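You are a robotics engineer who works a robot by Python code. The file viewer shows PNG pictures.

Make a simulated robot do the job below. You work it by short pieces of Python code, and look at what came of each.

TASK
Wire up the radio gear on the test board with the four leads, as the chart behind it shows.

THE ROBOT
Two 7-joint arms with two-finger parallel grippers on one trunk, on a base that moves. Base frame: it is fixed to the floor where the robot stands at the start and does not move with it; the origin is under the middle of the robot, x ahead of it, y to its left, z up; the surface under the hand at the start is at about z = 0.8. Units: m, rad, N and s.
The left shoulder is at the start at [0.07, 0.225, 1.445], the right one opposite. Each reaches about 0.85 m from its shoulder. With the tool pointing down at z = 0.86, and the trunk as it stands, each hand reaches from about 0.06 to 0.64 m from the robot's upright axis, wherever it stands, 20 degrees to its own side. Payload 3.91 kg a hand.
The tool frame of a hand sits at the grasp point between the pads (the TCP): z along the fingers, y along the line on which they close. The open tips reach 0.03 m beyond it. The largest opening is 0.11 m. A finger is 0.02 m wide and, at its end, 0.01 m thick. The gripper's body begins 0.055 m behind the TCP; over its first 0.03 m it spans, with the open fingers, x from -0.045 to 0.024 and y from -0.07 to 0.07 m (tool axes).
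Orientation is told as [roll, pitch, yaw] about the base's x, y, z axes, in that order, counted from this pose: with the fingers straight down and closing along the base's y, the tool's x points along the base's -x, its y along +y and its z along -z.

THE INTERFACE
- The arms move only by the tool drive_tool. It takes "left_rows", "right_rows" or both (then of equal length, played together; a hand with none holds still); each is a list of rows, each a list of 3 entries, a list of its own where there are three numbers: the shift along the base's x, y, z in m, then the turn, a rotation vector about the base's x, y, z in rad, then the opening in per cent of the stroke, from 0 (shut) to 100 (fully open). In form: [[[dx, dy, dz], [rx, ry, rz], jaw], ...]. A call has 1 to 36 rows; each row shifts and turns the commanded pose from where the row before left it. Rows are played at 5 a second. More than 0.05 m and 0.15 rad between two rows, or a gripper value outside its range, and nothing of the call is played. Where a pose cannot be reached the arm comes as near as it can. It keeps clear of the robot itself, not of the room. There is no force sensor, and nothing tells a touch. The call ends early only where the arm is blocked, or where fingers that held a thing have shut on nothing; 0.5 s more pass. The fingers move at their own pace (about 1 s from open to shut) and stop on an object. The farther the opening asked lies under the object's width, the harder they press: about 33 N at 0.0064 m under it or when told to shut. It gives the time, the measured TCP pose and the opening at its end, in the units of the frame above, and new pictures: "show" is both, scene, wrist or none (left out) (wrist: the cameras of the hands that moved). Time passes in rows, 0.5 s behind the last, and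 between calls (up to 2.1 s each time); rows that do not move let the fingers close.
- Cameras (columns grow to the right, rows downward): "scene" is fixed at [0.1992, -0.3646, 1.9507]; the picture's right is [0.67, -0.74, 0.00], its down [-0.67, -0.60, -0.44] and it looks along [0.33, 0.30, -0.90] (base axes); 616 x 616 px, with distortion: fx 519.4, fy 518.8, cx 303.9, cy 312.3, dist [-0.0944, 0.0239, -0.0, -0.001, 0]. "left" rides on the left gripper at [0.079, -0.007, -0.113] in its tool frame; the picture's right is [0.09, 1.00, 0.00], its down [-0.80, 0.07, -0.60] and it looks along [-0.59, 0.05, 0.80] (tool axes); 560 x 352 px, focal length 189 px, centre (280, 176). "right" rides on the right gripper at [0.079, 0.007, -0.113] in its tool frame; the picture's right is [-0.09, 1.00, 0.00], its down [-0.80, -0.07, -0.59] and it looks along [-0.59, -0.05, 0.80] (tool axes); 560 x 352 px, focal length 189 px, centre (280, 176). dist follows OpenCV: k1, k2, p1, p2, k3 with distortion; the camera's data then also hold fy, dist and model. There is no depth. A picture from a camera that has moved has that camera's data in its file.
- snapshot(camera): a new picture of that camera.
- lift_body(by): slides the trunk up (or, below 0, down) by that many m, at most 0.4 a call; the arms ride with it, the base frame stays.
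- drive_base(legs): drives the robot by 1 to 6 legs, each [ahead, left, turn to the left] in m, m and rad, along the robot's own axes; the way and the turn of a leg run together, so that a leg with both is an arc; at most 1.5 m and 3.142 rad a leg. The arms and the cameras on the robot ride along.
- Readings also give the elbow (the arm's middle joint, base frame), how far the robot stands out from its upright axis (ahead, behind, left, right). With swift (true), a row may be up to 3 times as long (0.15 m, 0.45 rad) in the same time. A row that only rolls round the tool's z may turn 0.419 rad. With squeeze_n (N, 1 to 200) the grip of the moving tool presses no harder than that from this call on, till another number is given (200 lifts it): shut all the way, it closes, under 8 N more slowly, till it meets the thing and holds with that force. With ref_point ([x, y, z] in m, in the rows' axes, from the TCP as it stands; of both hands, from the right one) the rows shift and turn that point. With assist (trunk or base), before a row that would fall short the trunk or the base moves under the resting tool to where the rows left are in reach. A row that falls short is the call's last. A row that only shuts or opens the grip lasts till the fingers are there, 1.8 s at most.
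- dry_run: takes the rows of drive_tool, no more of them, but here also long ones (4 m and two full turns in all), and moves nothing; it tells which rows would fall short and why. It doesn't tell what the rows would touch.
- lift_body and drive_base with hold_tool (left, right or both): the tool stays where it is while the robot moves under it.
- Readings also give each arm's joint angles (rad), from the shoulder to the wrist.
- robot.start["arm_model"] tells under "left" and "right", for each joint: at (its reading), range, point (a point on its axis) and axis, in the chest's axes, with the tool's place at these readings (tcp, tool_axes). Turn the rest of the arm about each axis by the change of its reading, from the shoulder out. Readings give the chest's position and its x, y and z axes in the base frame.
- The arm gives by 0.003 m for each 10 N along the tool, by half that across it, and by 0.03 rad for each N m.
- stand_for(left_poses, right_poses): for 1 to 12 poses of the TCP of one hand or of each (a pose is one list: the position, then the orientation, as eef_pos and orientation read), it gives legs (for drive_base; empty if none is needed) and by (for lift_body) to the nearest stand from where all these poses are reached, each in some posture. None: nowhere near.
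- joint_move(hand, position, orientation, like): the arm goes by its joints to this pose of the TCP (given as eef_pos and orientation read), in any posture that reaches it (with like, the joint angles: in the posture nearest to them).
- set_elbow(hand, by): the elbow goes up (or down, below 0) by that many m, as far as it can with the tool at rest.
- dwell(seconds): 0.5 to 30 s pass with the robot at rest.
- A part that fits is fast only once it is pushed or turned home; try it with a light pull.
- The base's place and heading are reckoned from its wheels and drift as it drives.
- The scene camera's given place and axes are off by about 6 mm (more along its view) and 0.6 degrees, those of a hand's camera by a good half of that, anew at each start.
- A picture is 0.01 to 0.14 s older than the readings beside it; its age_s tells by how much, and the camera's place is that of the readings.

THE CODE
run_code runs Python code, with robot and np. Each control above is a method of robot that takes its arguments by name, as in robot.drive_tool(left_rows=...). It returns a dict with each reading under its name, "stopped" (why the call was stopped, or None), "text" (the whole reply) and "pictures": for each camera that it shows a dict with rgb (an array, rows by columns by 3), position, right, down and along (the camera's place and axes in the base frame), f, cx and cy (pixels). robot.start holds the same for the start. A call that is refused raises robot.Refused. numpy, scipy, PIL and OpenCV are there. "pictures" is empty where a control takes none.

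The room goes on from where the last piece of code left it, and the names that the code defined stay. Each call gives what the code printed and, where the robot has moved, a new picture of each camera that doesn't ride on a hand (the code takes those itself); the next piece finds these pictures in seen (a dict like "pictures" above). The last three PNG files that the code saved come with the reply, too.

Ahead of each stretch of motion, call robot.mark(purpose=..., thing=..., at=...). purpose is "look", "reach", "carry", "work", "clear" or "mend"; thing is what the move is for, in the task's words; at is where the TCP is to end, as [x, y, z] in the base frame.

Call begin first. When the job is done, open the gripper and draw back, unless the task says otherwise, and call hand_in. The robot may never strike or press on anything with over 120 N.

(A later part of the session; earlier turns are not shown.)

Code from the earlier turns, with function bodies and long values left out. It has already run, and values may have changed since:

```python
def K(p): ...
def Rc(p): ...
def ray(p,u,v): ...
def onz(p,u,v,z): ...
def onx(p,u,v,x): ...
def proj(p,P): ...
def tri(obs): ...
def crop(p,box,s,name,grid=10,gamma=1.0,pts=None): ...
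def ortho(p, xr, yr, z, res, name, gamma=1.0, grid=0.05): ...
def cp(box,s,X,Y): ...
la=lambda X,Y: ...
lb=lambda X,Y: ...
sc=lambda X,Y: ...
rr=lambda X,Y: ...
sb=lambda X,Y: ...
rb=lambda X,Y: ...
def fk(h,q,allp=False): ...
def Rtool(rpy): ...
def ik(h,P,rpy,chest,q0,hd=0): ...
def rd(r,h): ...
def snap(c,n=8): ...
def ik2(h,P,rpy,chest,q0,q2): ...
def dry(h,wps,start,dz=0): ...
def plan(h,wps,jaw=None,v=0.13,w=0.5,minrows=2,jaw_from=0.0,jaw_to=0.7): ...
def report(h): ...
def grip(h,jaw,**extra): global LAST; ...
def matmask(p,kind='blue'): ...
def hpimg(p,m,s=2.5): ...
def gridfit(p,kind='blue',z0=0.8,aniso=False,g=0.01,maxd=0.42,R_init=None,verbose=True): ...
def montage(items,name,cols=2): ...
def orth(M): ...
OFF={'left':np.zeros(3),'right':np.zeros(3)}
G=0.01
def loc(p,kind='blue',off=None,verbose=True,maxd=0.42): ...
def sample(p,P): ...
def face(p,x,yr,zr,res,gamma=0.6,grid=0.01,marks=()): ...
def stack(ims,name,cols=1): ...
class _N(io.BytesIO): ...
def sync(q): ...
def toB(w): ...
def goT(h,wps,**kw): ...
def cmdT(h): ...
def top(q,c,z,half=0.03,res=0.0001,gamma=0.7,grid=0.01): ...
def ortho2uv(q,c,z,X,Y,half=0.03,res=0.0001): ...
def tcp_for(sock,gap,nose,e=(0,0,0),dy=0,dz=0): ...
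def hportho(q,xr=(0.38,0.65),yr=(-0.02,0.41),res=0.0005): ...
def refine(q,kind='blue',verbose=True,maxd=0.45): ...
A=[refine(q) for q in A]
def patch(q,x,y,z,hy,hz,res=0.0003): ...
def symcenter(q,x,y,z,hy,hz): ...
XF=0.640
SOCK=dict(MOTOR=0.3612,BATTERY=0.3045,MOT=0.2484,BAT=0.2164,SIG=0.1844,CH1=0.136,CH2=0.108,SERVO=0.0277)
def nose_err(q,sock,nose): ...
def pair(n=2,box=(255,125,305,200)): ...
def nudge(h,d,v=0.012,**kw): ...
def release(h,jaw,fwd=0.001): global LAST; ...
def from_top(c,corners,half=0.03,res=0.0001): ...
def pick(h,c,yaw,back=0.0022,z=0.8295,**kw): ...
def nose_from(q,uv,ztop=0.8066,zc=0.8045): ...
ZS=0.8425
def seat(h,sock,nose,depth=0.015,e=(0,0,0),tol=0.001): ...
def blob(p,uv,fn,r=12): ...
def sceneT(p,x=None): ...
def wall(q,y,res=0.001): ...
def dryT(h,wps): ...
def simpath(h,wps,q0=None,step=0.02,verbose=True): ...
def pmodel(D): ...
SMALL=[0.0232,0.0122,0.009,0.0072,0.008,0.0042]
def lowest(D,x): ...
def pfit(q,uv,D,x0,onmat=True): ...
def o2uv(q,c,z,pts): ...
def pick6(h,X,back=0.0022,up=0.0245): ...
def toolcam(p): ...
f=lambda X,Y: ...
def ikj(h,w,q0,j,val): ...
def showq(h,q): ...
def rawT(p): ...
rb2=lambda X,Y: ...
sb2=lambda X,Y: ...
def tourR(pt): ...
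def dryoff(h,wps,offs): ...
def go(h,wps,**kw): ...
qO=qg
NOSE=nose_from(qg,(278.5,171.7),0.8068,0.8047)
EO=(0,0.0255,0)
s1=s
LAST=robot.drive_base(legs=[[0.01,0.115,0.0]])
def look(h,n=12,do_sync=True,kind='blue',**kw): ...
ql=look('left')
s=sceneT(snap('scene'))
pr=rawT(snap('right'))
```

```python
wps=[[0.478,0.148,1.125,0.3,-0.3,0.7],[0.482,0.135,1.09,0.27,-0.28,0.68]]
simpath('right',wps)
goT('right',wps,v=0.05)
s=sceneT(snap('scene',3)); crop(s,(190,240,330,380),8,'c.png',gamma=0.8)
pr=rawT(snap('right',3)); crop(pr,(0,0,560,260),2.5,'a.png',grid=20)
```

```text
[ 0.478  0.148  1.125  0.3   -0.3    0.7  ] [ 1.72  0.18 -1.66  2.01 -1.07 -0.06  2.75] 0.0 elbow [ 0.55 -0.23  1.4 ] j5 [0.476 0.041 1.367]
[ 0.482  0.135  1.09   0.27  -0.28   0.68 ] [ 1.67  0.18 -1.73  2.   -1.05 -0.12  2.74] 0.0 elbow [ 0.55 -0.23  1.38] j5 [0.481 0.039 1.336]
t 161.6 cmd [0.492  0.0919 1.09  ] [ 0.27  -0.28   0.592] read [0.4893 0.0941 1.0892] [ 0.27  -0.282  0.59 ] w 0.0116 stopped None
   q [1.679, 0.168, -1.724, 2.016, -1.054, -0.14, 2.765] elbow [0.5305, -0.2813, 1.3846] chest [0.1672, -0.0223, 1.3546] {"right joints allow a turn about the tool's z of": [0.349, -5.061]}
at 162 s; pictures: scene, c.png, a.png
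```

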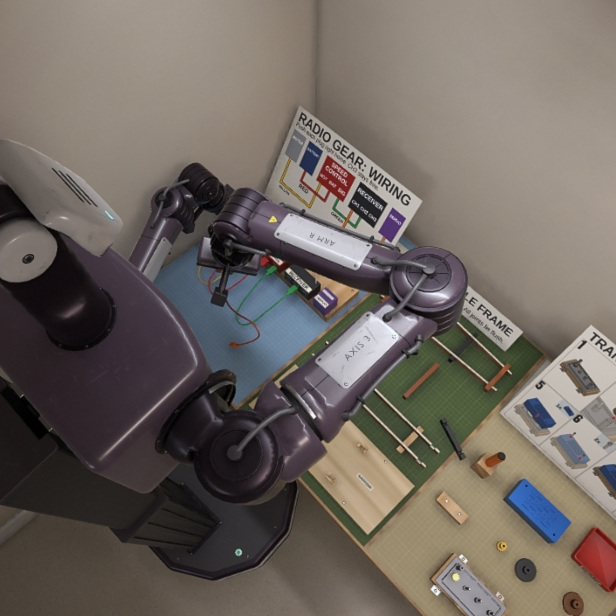

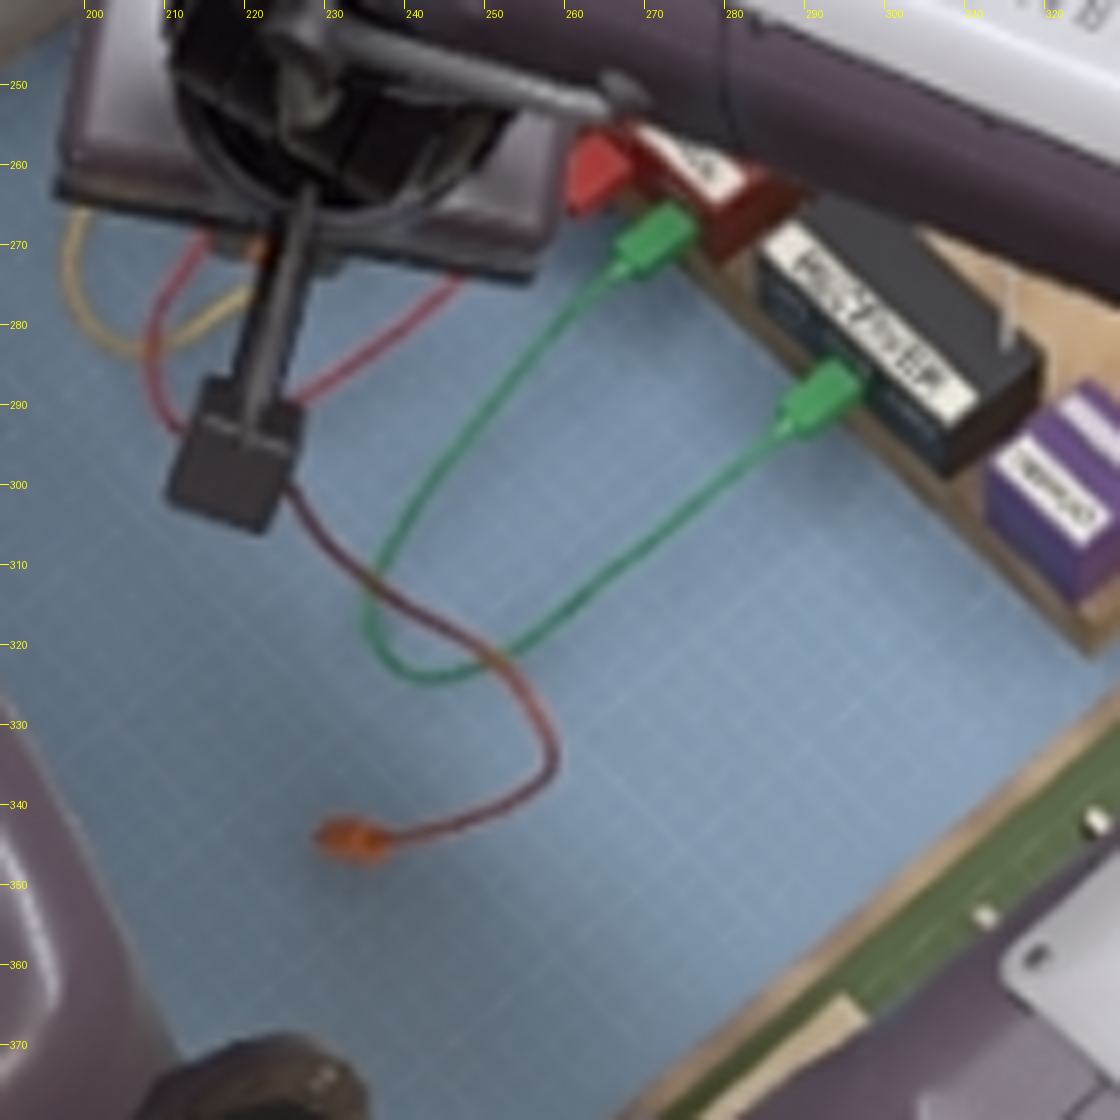

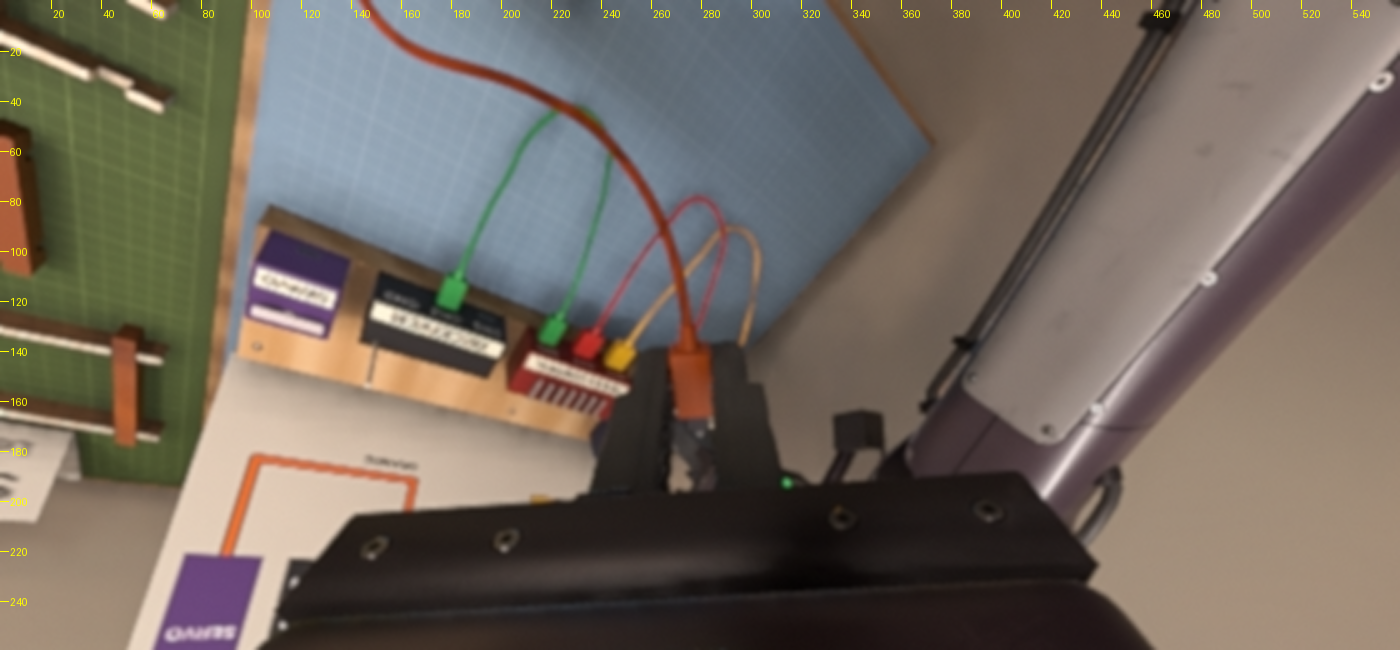

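```python
ZS=0.8425; SOCK['SERVO']=0.0278
t=tcp_for('SERVO',0.008,NOSE,EO,dz=0.001)
wps=[[0.505,0.105,1.015,0.16,-0.2,0.6],[0.555,0.062,0.93,0.05,-0.07,0.36],[0.593,0.034,0.878,0,0.015,0.08],t]
simpath('right',wps)
goT('right',wps[:3],v=0.075)
q=look('right'); nose_err(q,'SERVO',NOSE)
print(symcenter(q,0.640,0.136,0.8425,0.009,0.006))
s=sceneT(snap('scene',6)); ortho(s,(0.33,0.70),(-0.1,0.36),0.806,0.0004,'c.png',gamma=0.8,grid=0.02)
crop(q,(0,0,560,260),2.5,'a.png',grid=20)
stack([crop(a,(252,125,302,200),10,_N(),gamma=0.7) for a in (qO,q)],'b.png',2)
```

```text
[ 0.505  0.105  1.015  0.16  -0.2    0.6  ] [ 1.59  0.15 -1.88  1.89 -1.05 -0.2   2.74] 0.0 elbow [ 0.55 -0.22  1.36] j5 [0.5   0.044 1.272]
[ 0.555  0.062  0.93   0.05  -0.07   0.36 ] [ 1.46  0.11 -2.    1.6  -1.06 -0.17  2.77] 0.0 elbow [ 0.55 -0.22  1.32] j5 [0.555 0.043 1.194]
[0.593 0.034 0.878 0.    0.015 0.08 ] [ 1.35  0.09 -2.02  1.33 -1.07 -0.09  2.84] 0.0 elbow [ 0.54 -0.21  1.28] j5 [0.603 0.033 1.143]
[0.612 0.029 0.869 0.    0.026 0.   ] [ 1.33  0.08 -2.02  1.23 -1.06 -0.05  2.85] 0.0 elbow [ 0.54 -0.21  1.28] j5 [0.623 0.028 1.134]
t 166.0 cmd [ 0.5937 -0.0185  0.878 ] [ 0.     0.015 -0.008] read [ 0.5911 -0.0169  0.8767] [-0.005  0.01  -0.01 ] w 0.0116 stopped None
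   q [1.281, 0.122, -1.909, 1.337, -1.148, -0.192, 2.805] elbow [0.5221, -0.2671, 1.2636] chest [0.1691, -0.0231, 1.3557] {"right joints allow a turn about the tool's z of": [0.524, -6.283]}
TCP(T) [0.5941 0.0333 0.8784] [-0.0026  0.0088  0.0779] res [ 0.004  -0.0024  0.001 ] rot [ 0.0019 -0.0019  0.0013]
nose - mouth (mm) [-25.5   5.4  10.5]
(array([0.64      , 0.13633708, 0.84349817]), np.float64(1.0749694108963013))
at 166 s; pictures: scene, c.png, a.png, b.png
```

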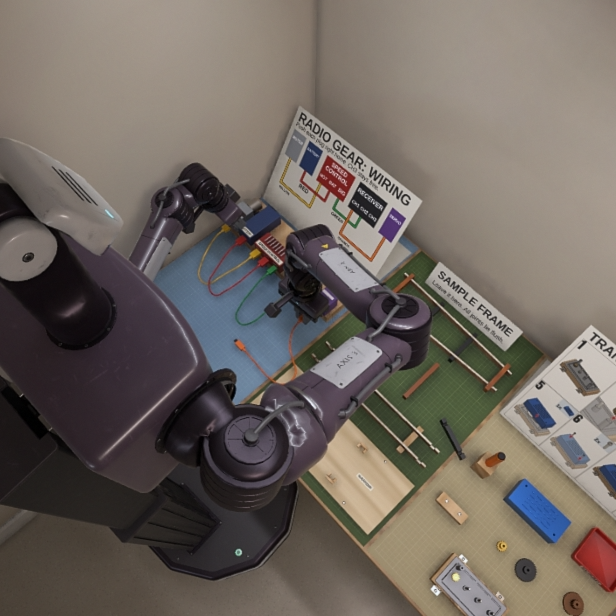

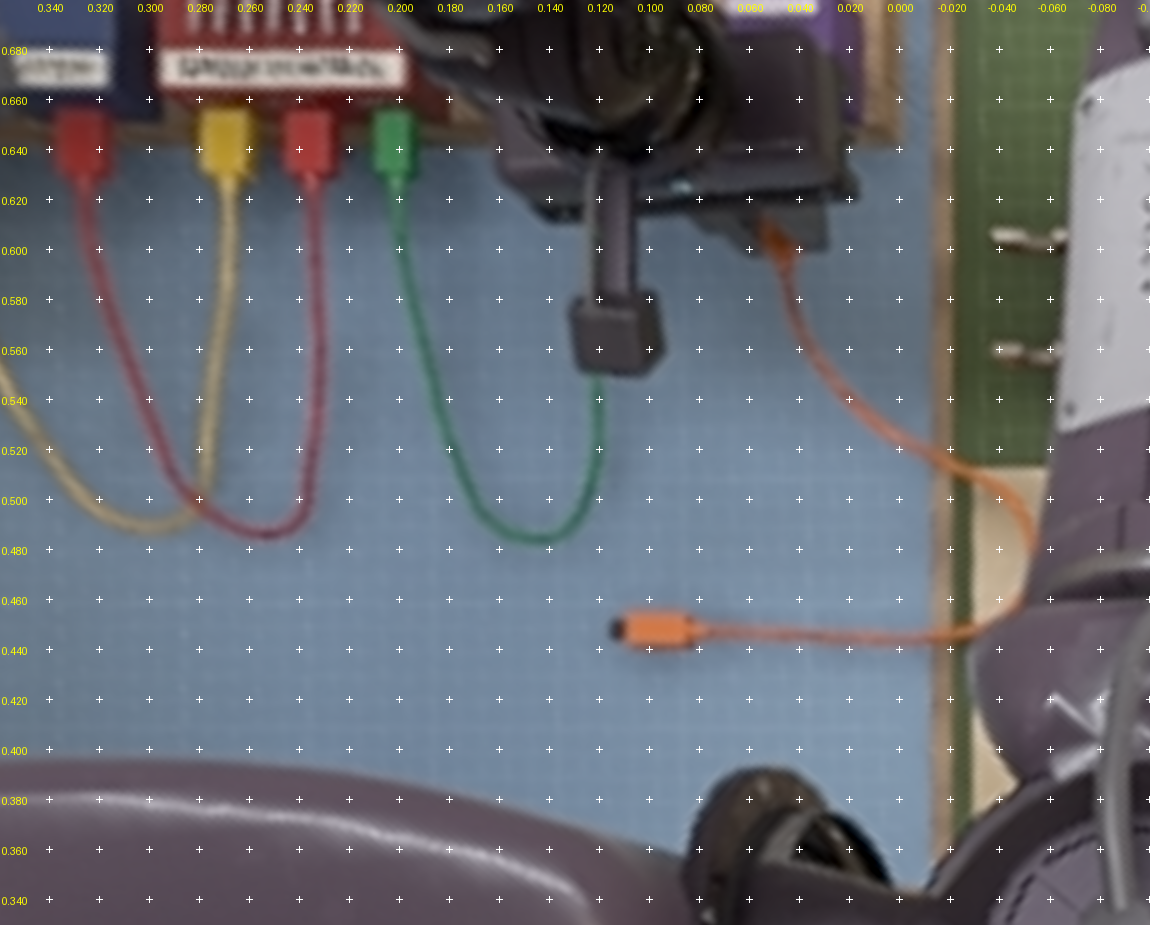

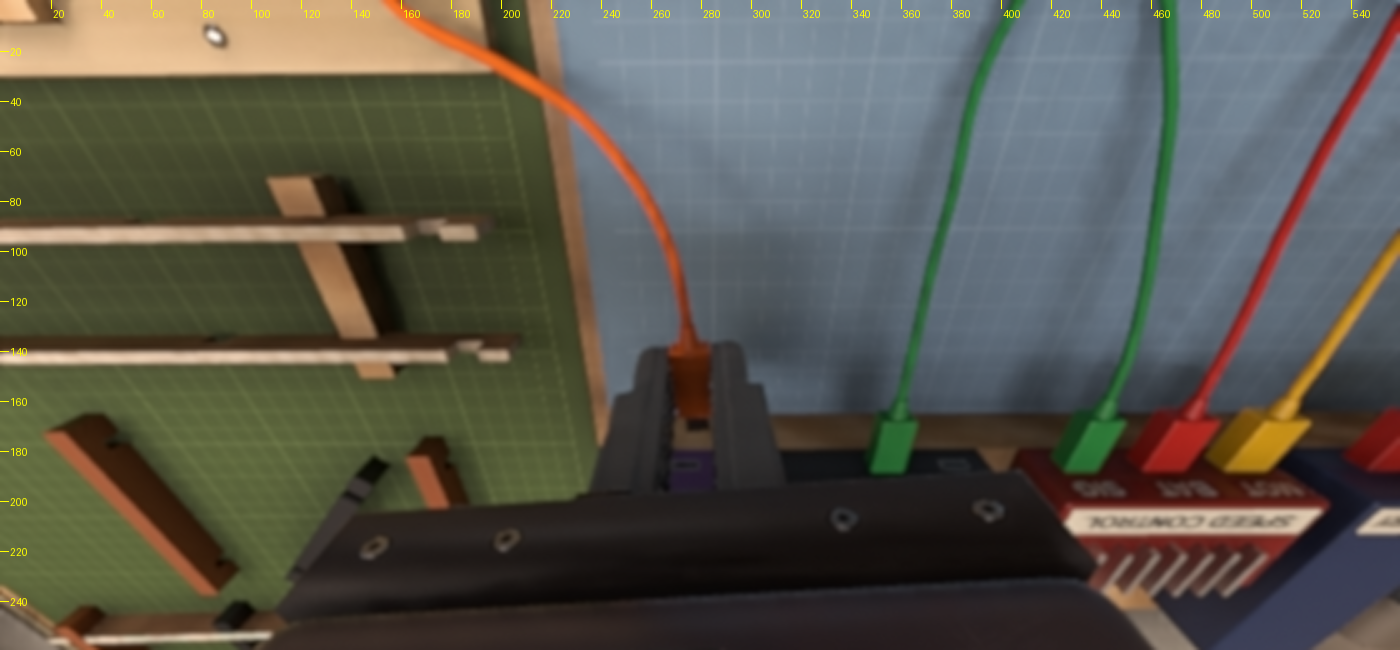

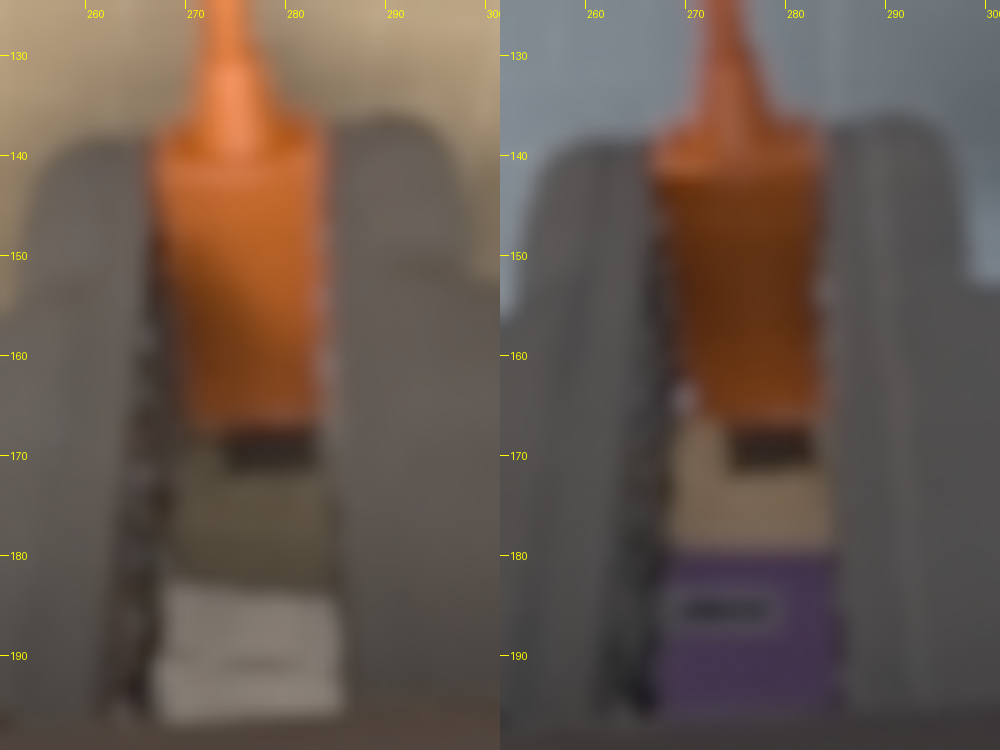

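```python
import inspect
print(NOSE,EO,cmdT('right'))
```

```text
[-0.02056443 -0.00153933  0.02520306] (0, 0.0255, 0) (array([0.59405197, 0.03326414, 0.87837927]), array([-0.0025718 ,  0.00877172,  0.07786405]))
at 166 s; pictures: none, as the robot has not moved
```

```python
w=tcp_for('SERVO',0.004,NOSE,EO)
robot.mark(purpose='carry',thing='orange lead plug to SERVO',at=list(toB(w))[:3] if not isinstance(toB(w),tuple) else list(toB(w)[0]))
goT('right',[w],v=0.04)
q=look('right'); nose_err(q,'SERVO',NOSE)
print(symcenter(q,0.640,SOCK['SERVO'],0.8425,0.009,0.006))
stack([crop(qO,(252,125,302,200),10,_N(),gamma=0.5),crop(q,(252,125,302,200),10,_N(),gamma=0.5)],'b.png',2)
crop(q,(140,40,420,260),4,'a.png',grid=20,gamma=0.7)
```

```text
t 167.5 cmd [ 0.6163 -0.0252  0.8682] [ 0.     0.026 -0.089] read [ 0.6123 -0.0244  0.8692] [ 0.003  0.028 -0.085] w 0.0116 stopped None
   q [1.258, 0.11, -1.897, 1.222, -1.136, -0.148, 2.784] elbow [0.5165, -0.2638, 1.2574] chest [0.1691, -0.0231, 1.3557] {"right joints allow a turn about the tool's z of": [0.524, -6.283]}
TCP(T) [0.6162 0.0294 0.8692] [0.0028 0.0286 0.0034] res [ 0.003  -0.0011  0.0003] rot [ 0.0004 -0.      0.0009]
nose - mouth (mm) [-4.   0.2  0.9]
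(array([0.64      , 0.02525298, 0.84470074]), np.float64(0.9978066682815552))
at 167 s; pictures: scene, b.png, a.png
```

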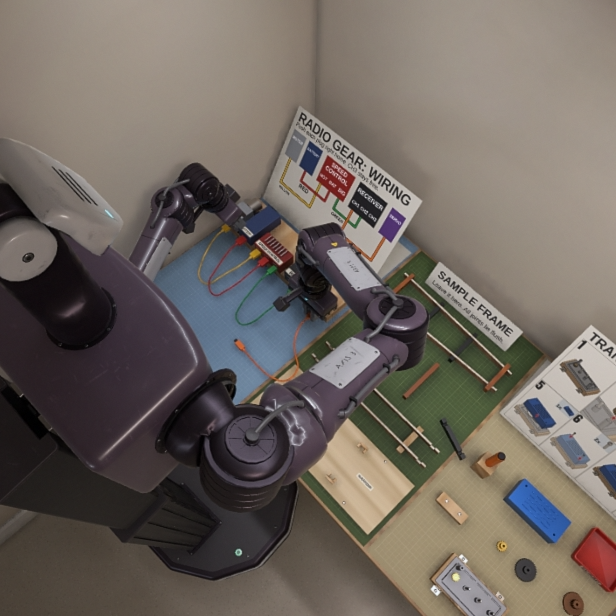

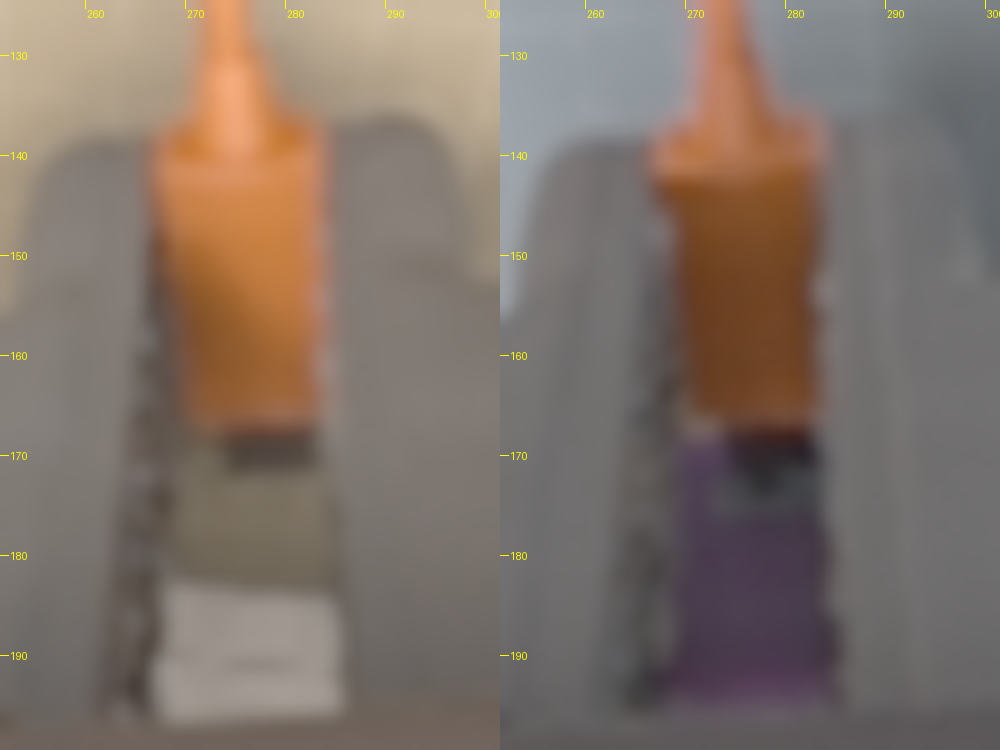

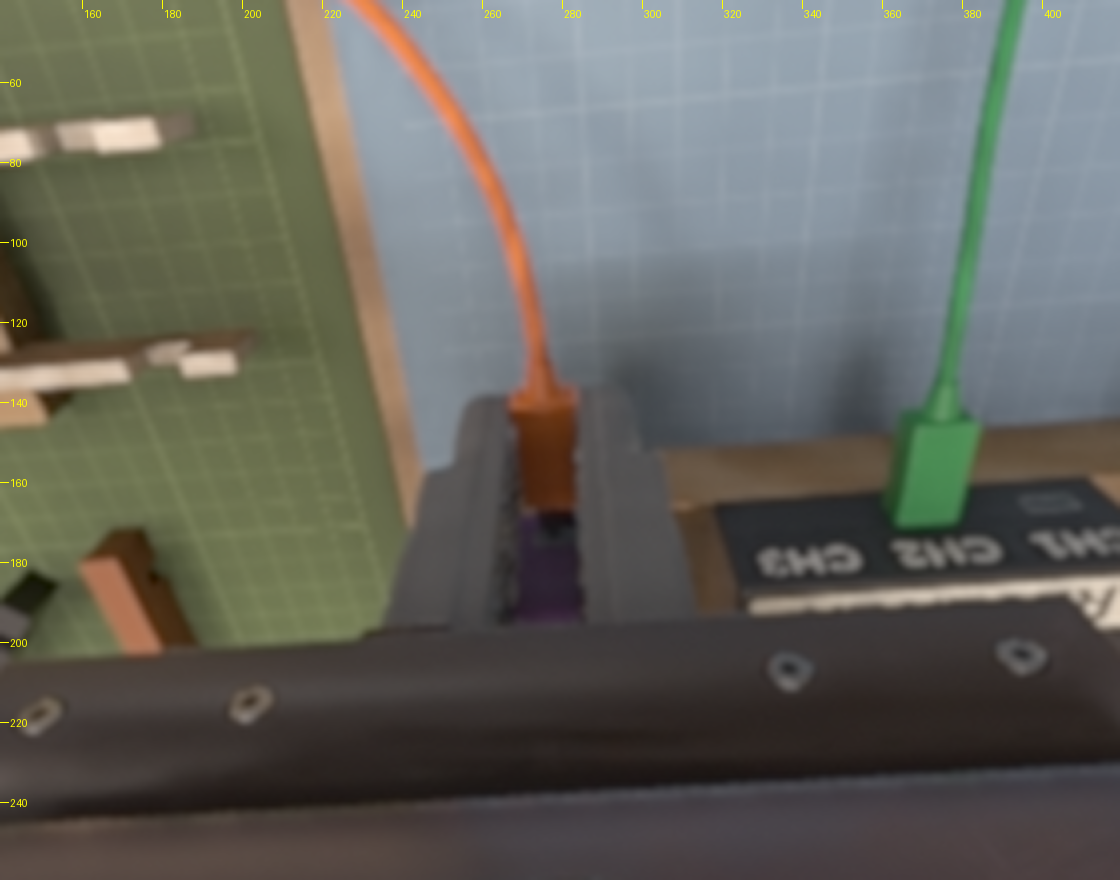

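```python
print(symcenter(q,0.640,SOCK['CH1'],0.8425,0.009,0.006))
def prj(q,P):
    d=np.array(P)-q['position']; return q['cx']+q['f']*d@q['right']/(d@q['along']), q['cy']+q['f']*d@q['down']/(d@q['along'])
pts=[prj(q,[0.64,SOCK['SERVO']+a,0.8425+b]) for a in(-0.006,0,0.006) for b in (-0.0035,0,0.0035)]
pts2=[prj(q,[0.64,SOCK['CH1']+a,0.8425+b]) for a in(-0.006,0,0.006) for b in (-0.0035,0,0.0035)]
stack([crop(q,(262,155,294,185),18,_N(),gamma=0.45,pts=pts),crop(q,(386,150,418,180),18,_N(),gamma=0.45,pts=pts2)],'b.png',2)
```

```text
(array([0.64      , 0.13674473, 0.84274129]), np.float64(0.0902140736579895))
at 167 s; pictures: b.png
```

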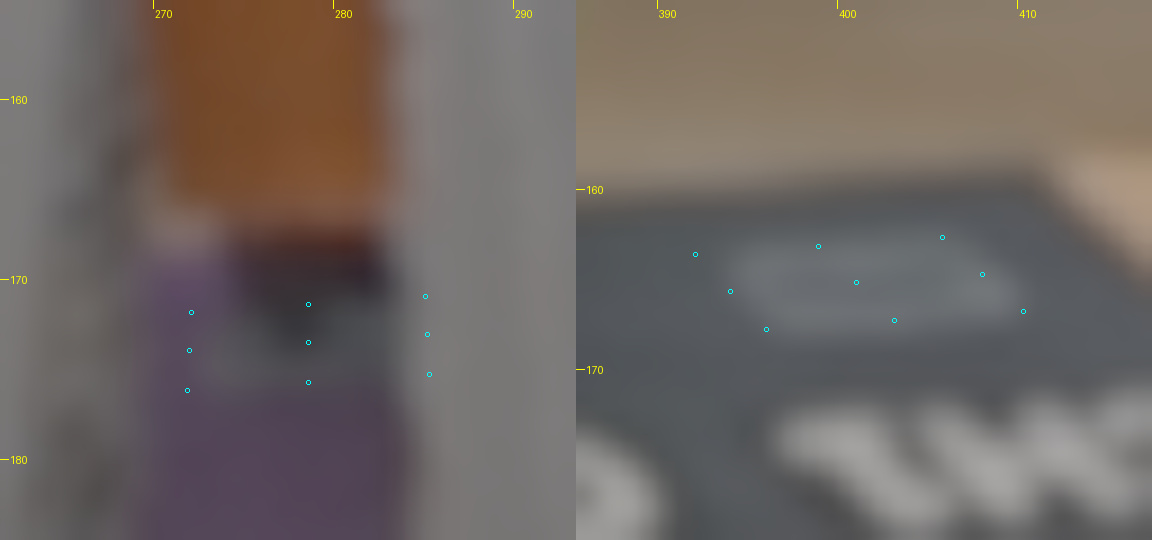

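```python
print(toB(w))
robot.mark(purpose='work',thing='orange lead plug into SERVO',at=[float(x) for x in toB(tcp_for('SERVO',-0.008,NOSE,EO))[:3]])
er=seat('right','SERVO',NOSE,0.015,EO)
pair(3,(252,125,302,200))
```

```text
[np.float64(0.6162669205215371), np.float64(-0.025227854655773353), np.float64(0.8682192002503039), 0, 0.0255, -0.0885]
t 168.2 cmd [ 0.6195 -0.0255  0.8682] [ 0.     0.026 -0.088] read [ 0.6155 -0.0236  0.8684] [ 0.003  0.028 -0.085] w 0.0116 stopped None
   q [1.258, 0.105, -1.897, 1.208, -1.136, -0.143, 2.775] elbow [0.5161, -0.26, 1.2598] chest [0.1689, -0.0231, 1.3558] {"right joints allow a turn about the tool's z of": [0.524, -6.283]}
TCP(T) [0.6188 0.0296 0.8683] [0.0029 0.0301 0.0035] res [ 0.0035 -0.0016  0.0004] rot [0.0013 0.0014 0.0014]
nose - mouth (mm) [-1.4  0.4 -0. ]
t 169.9 cmd [ 0.6352 -0.0269  0.8682] [ 0.     0.026 -0.088] read [ 0.6252 -0.0251  0.8691] [-0.007  0.041 -0.091] w 0.0116 stopped None
   q [1.257, 0.077, -1.895, 1.133, -1.147, -0.108, 2.74] elbow [0.518, -0.2544, 1.2575] chest [0.1645, -0.0235, 1.3568] {"right joints allow a turn about the tool's z of": [1.571, -6.109]}
TCP(T) [0.6278 0.0297 0.8685] [-0.0055  0.0395 -0.0019] res [ 0.0029 -0.0012 -0.0005] rot [ 0.0014 -0.0005  0.0015]
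nose - mouth (mm) [ 7.4  0.2 -0. ]
at 170 s; pictures: scene, b.png
```

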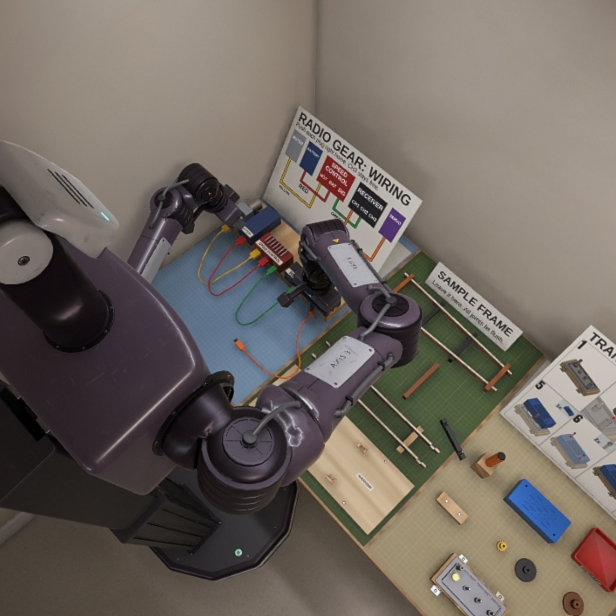

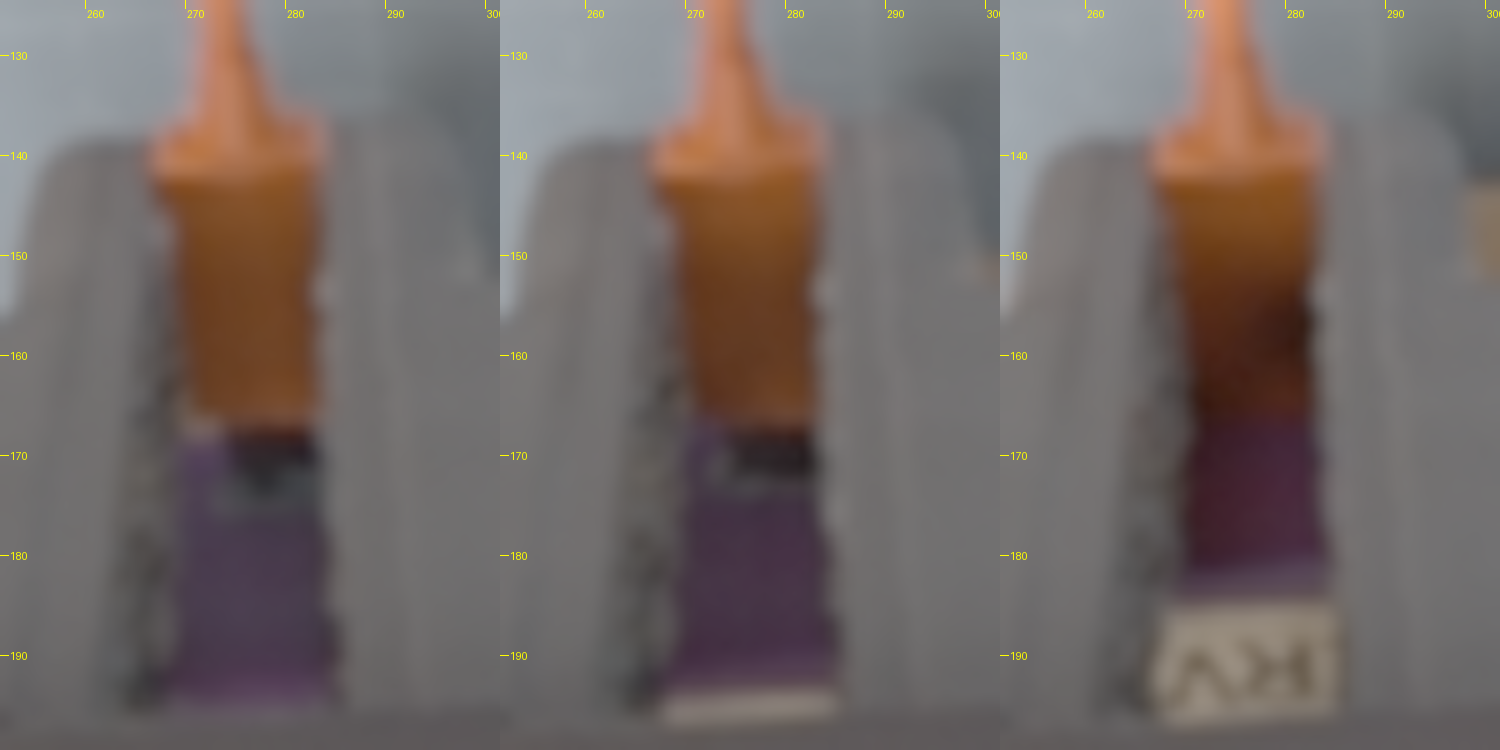

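```python
robot.mark(purpose='work',thing='light pull on orange plug in SERVO',at=[float(x) for x in toB(tcp_for('SERVO',-0.0062,NOSE,EO))[:3]])
goT('right',[tcp_for('SERVO',-0.0062,NOSE,EO)],v=0.02)
q=look('right',do_sync=False); nose_err(q,'SERVO',NOSE)
pair(2,(252,125,302,200))
s=sceneT(snap('scene',12))
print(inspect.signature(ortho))
ortho(s,(0.36,0.56),(-0.06,0.16),0.806,0.00025,'a.png',gamma=0.8,grid=0.02)
crop(q,(0,0,560,352),2,'c.png',grid=40,gamma=0.8)
```

```text
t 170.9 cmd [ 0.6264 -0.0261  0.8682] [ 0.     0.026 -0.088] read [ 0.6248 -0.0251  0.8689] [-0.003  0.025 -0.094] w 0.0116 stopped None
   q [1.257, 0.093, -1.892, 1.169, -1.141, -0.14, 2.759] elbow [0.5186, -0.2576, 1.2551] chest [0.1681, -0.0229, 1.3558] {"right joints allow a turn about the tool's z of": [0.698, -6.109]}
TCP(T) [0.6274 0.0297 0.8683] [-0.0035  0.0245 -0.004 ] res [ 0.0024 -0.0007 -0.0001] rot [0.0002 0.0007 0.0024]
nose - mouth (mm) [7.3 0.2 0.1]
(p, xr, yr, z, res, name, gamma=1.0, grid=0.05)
at 171 s; pictures: scene, b.png, a.png, c.png
```

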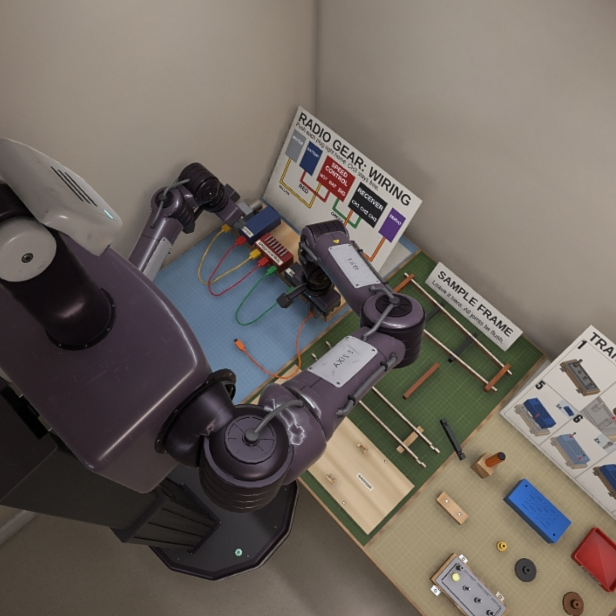

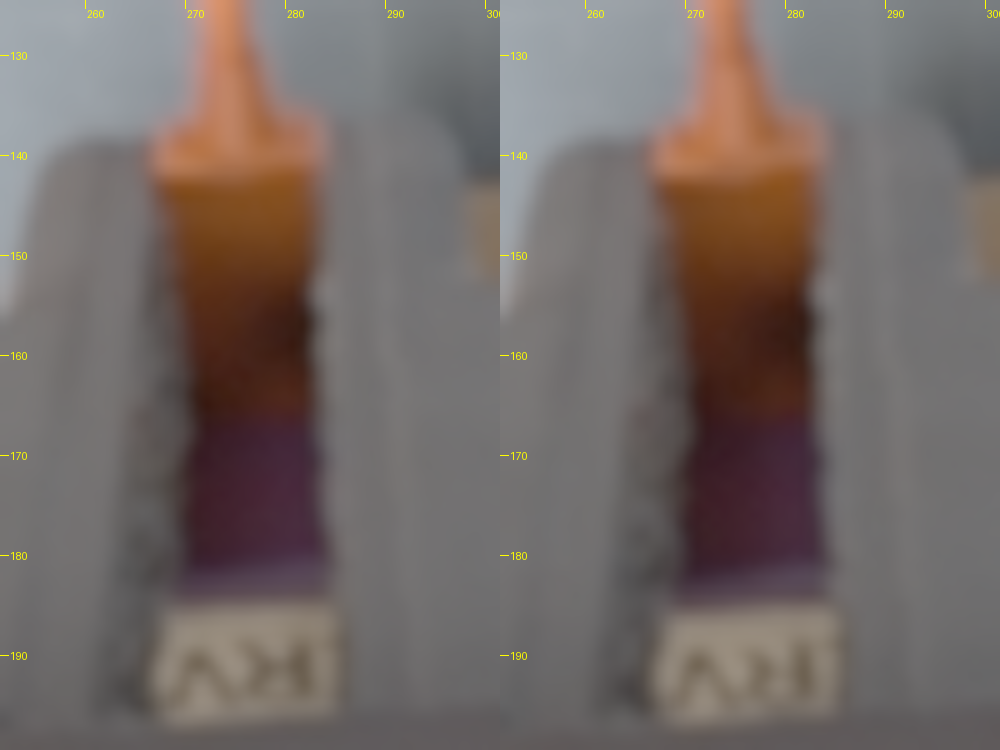

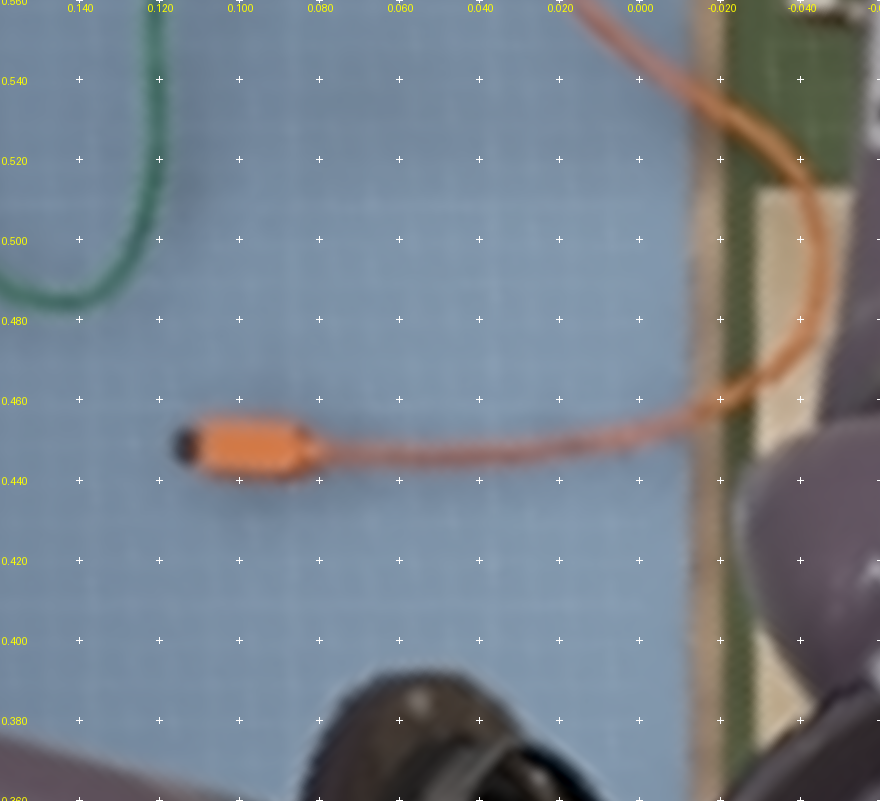

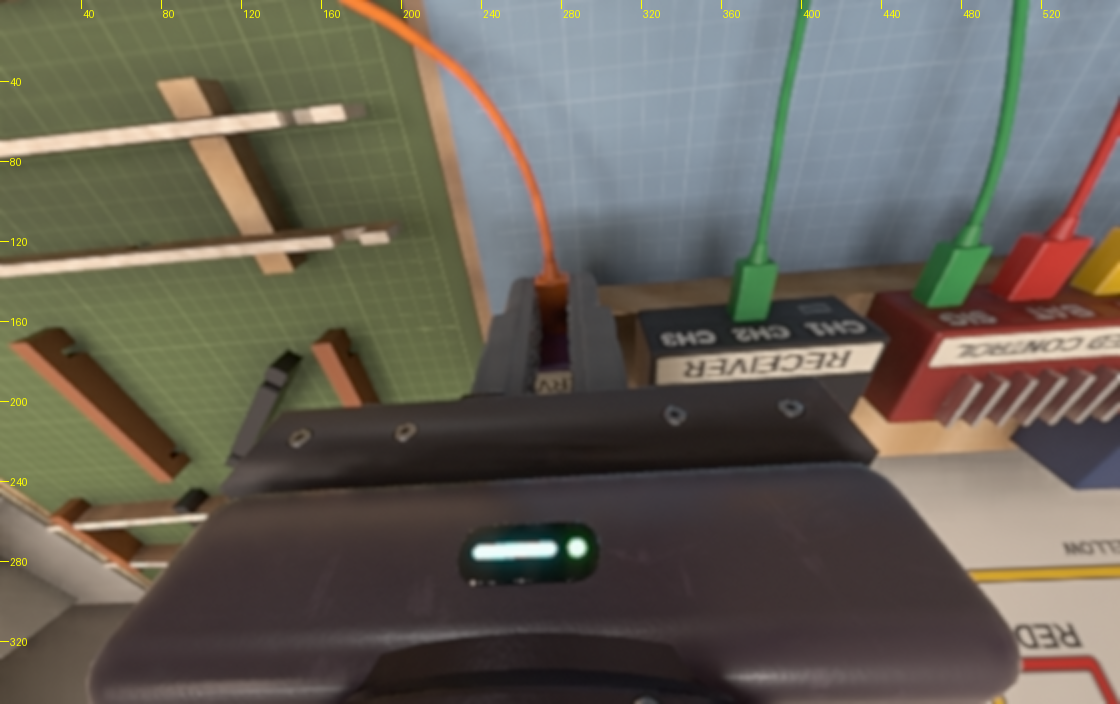

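```python
c=cmdT('right'); print(c)
wps=[[0.626,0.0297,0.892,0,0.02,0],[0.59,0.045,0.90,0.25],[0.48,0.085,0.885,1.3],[0.448,0.096,0.853,1.54]]
print(simpath('right',wps)); print(dryT('right',wps))
```

```text
(array([0.62628487, 0.02933933, 0.8682192 ]), array([6.9388939e-18, 2.5500000e-02, 0.0000000e+00]))
[0.626 0.03  0.892 0.    0.02  0.   ] [ 1.29  0.12 -1.87  1.22 -1.18 -0.12  2.77] 0.0 elbow [ 0.54 -0.22  1.27] j5 [0.64  0.026 1.156]
[0.59  0.045 0.9   0.    0.    0.25 ] [ 1.32  0.11 -1.9   1.36 -1.17 -0.17  2.67] 0.0 elbow [ 0.54 -0.21  1.28] j5 [0.602 0.042 1.164]
[0.48  0.085 0.885 0.    0.    1.3  ] [ 1.37 -0.08 -2.09  1.55 -1.06 -0.18  2.  ] 0.0 elbow [ 0.54 -0.16  1.29] j5 [0.494 0.087 1.149]
[0.448 0.096 0.853 0.    0.    1.54 ] [ 1.32 -0.18 -2.18  1.5  -0.99 -0.21  1.82] 0.0 elbow [ 0.53 -0.13  1.27] j5 [0.463 0.099 1.116]
[ 1.31832542 -0.1821823  -2.18265833  1.50051735 -0.99082912 -0.20614098
  1.81735087]
every row is in reach
at 171 s; pictures: scene
```

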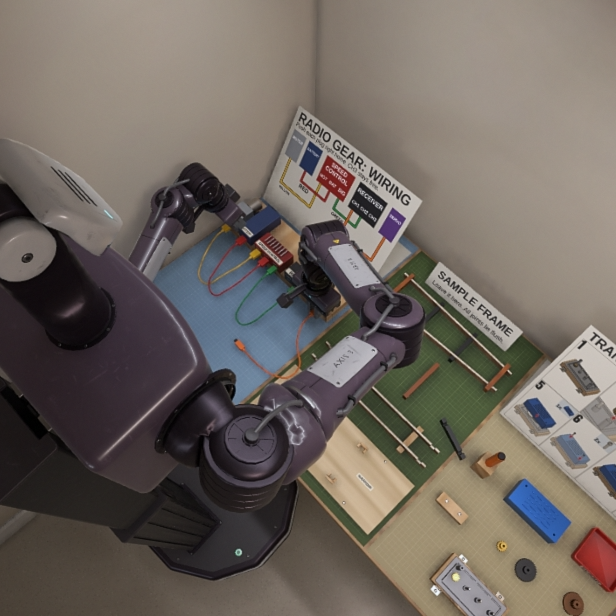

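```python
def at(w): return [float(x) for x in toB(w)[:3]]
robot.mark(purpose='clear',thing='orange plug in SERVO',at=at(wps[0]))
release('right',24)
goT('right',[wps[0]],v=0.06)
robot.mark(purpose='reach',thing='free plug of the orange lead',at=at([0.448,0.096,0.8295,1.54]))
goT('right',wps[1:],jaw=30)
q=look('right')
c0=(0.448,0.098)
stack([top(q,c0,0.8088)],'a.png',1)
crop(q,(0,0,560,352),2,'c.png',grid=40,gamma=0.8)
```

```text
w 0.0269
t 172.8 cmd [ 0.6262 -0.0257  0.892 ] [ 0.     0.02  -0.088] read [ 0.6233 -0.0252  0.8907] [-0.003  0.024 -0.094] w 0.0269 stopped None
   q [1.307, 0.115, -1.883, 1.243, -1.175, -0.124, 2.806] elbow [0.52, -0.2653, 1.2742] chest [0.1685, -0.0232, 1.3556] {"right joints allow a turn about the tool's z of": [0.349, -6.283]}
t 176.6 cmd [0.4547 0.056  0.853 ] [0.    0.    1.452] read [0.4524 0.0588 0.8524] [-0.002 -0.002  1.445] w 0.0328 stopped None
   q [1.286, -0.166, -2.143, 1.506, -1.028, -0.253, 1.813] elbow [0.5135, -0.1833, 1.2618] chest [0.1679, -0.0226, 1.3555] {"right joints allow a turn about the tool's z of": [1.571, -1.396]}
TCP(T) [0.448  0.094  0.8526] [ 5.0000e-04 -3.1000e-03  1.5324e+00] res [ 0.0024 -0.0042  0.0009] rot [ 0.0025 -0.0009  0.0001]
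at 177 s; pictures: scene, a.png, c.png
```

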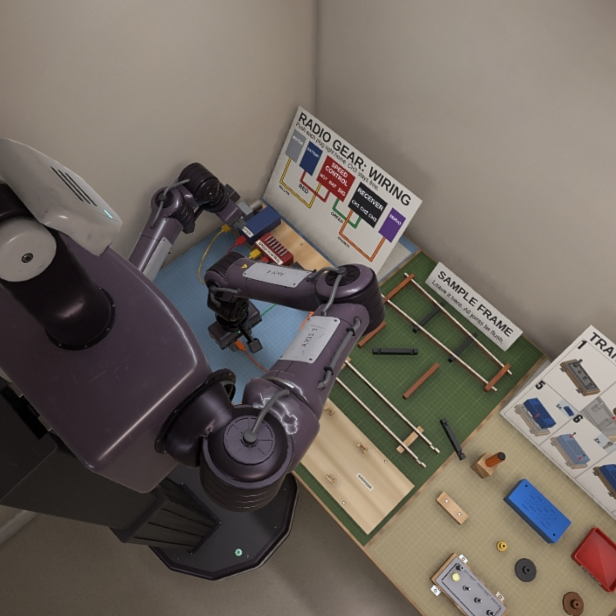

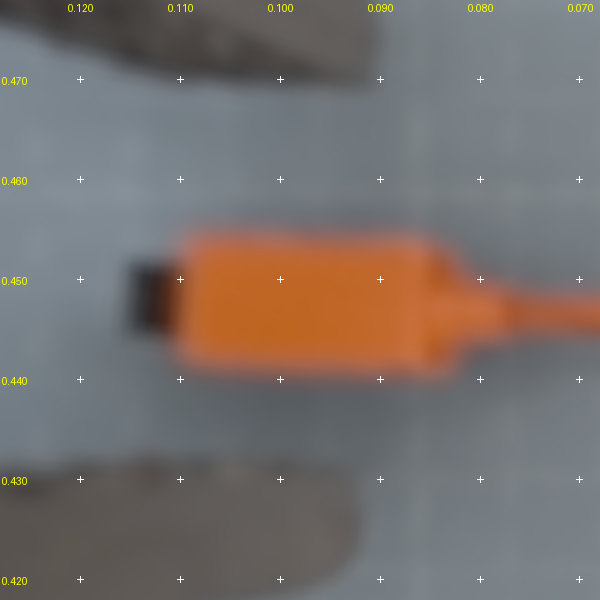

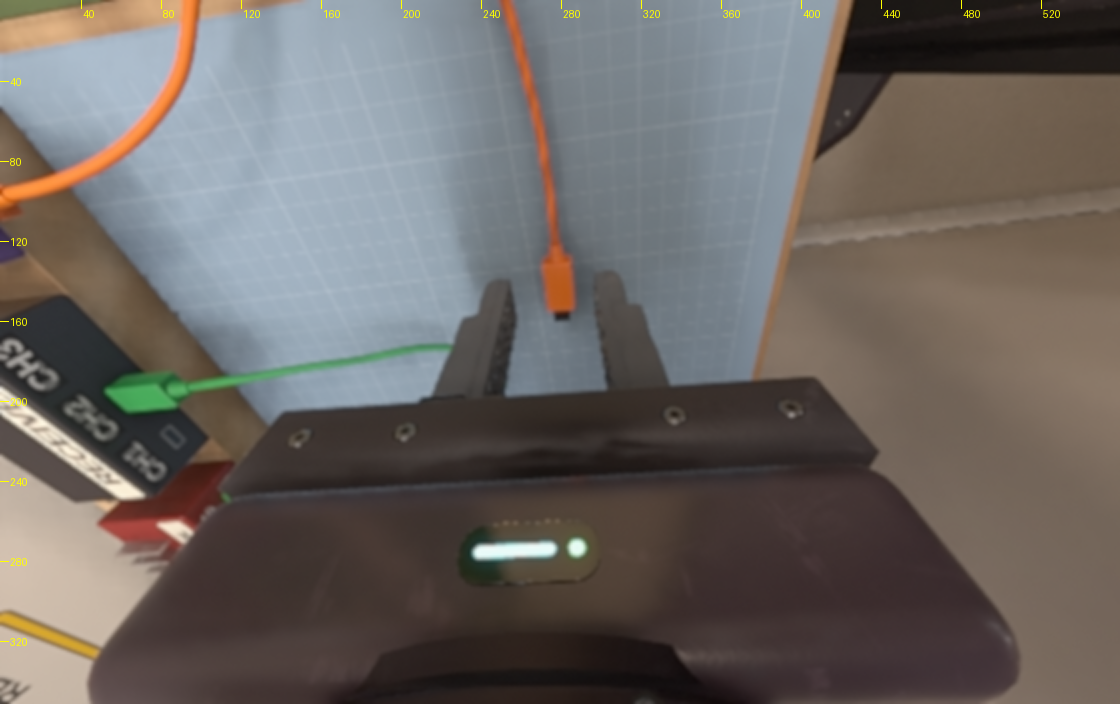

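```python
c,yw=from_top(c0,[(181,232),(181,362),(423,239),(423,371)])
print(SMALL)
crop(q,(260,115,300,168),18,'b.png',gamma=0.8)
g=q.copy(); g['rgbf']=np.repeat((q['rgbf']@[0.299,0.587,0.114])[...,None],3,2); g['rgbf']=np.clip((g['rgbf']-40)*2.6,0,255)
stack([top(g,c0,0.8088,gamma=1.0)],'a.png',1)
```

```text
centre [0.4479 0.0978] yaw 1.538 L 0.0242 W 0.013
[0.0232, 0.0122, 0.009, 0.0072, 0.008, 0.0042]
at 177 s; pictures: b.png, a.png
```

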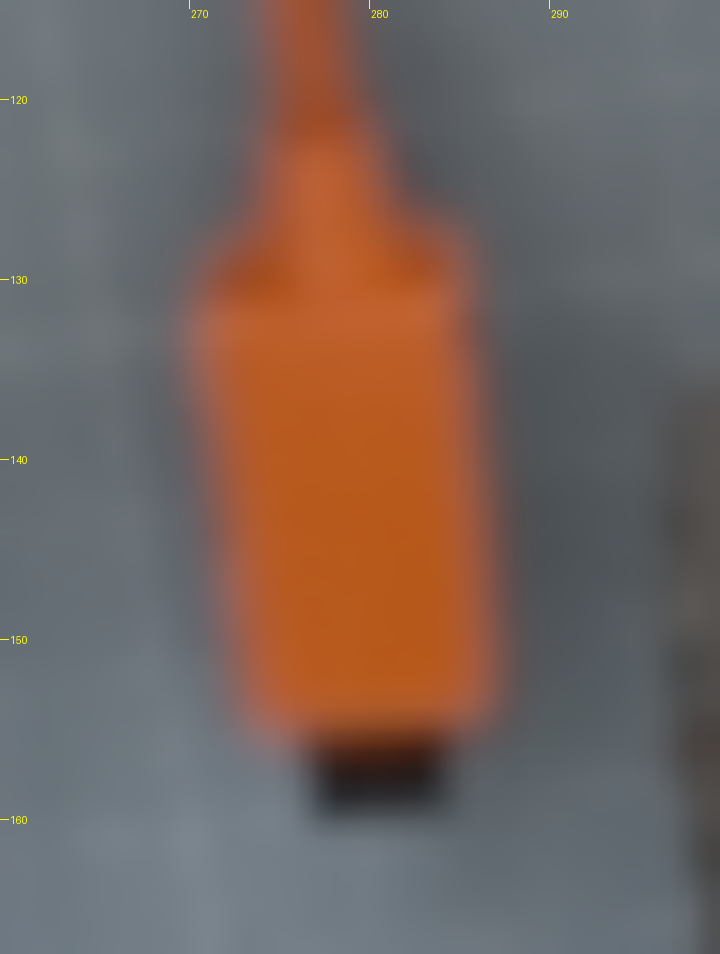

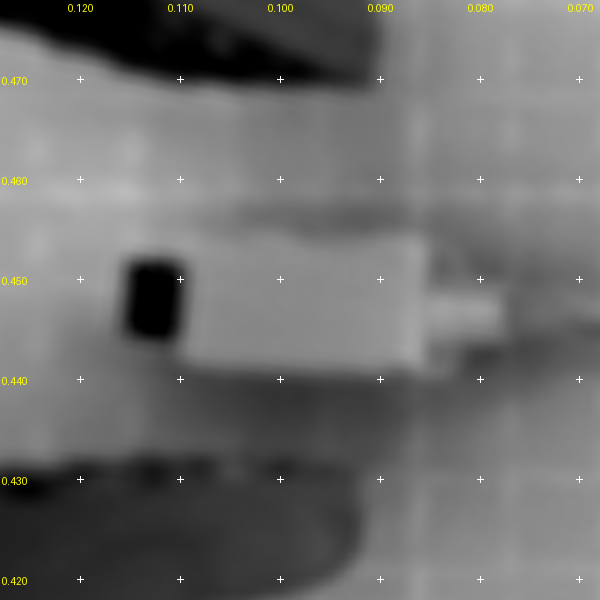

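```python
qP=pick('right',np.array([0.4478,0.0975]),1.538,back=0.0022)
stack([crop(qO,(252,125,302,200),10,_N(),gamma=0.5),crop(qP,(252,125,302,200),10,_N(),gamma=0.5)],'b.png',2)
print(qO['T'],qO['e'])
stack([top(qP,c0,0.8088)],'a.png',1)
```

```text
t 177.6 cmd [0.4544 0.0554 0.8295] [0.   0.   1.45] read [0.4522 0.0585 0.8297] [-1.000e-03  0.000e+00  1.451e+00] w 0.0326 stopped None
   q [1.203, -0.159, -2.135, 1.428, -1.025, -0.295, 1.73] elbow [0.502, -0.1829, 1.2404] chest [0.1677, -0.0227, 1.3557] {"right joints allow a turn about the tool's z of": [4.363, -1.396]}
t 178.5 cmd [0.4544 0.0554 0.8295] [0.   0.   1.45] read [0.4525 0.0581 0.8303] [-0.003  0.002  1.449] w 0.0119 stopped None
   q [1.204, -0.162, -2.135, 1.422, -1.026, -0.295, 1.73] elbow [0.5025, -0.1881, 1.241] chest [0.1677, -0.0228, 1.3556] {"right joints allow a turn about the tool's z of": [4.363, -1.396]}
TCP(T) [0.4485 0.0947 0.8302] [-1.0000e-04 -3.0000e-04  1.5388e+00] res [ 0.003  -0.0045  0.0001] rot [ 0.0027 -0.0019  0.0012]
[ 0.74007601 -0.50654834  0.83042101] [0.0008117  0.02552845 0.20884406]
at 179 s; pictures: scene, b.png, a.png
```

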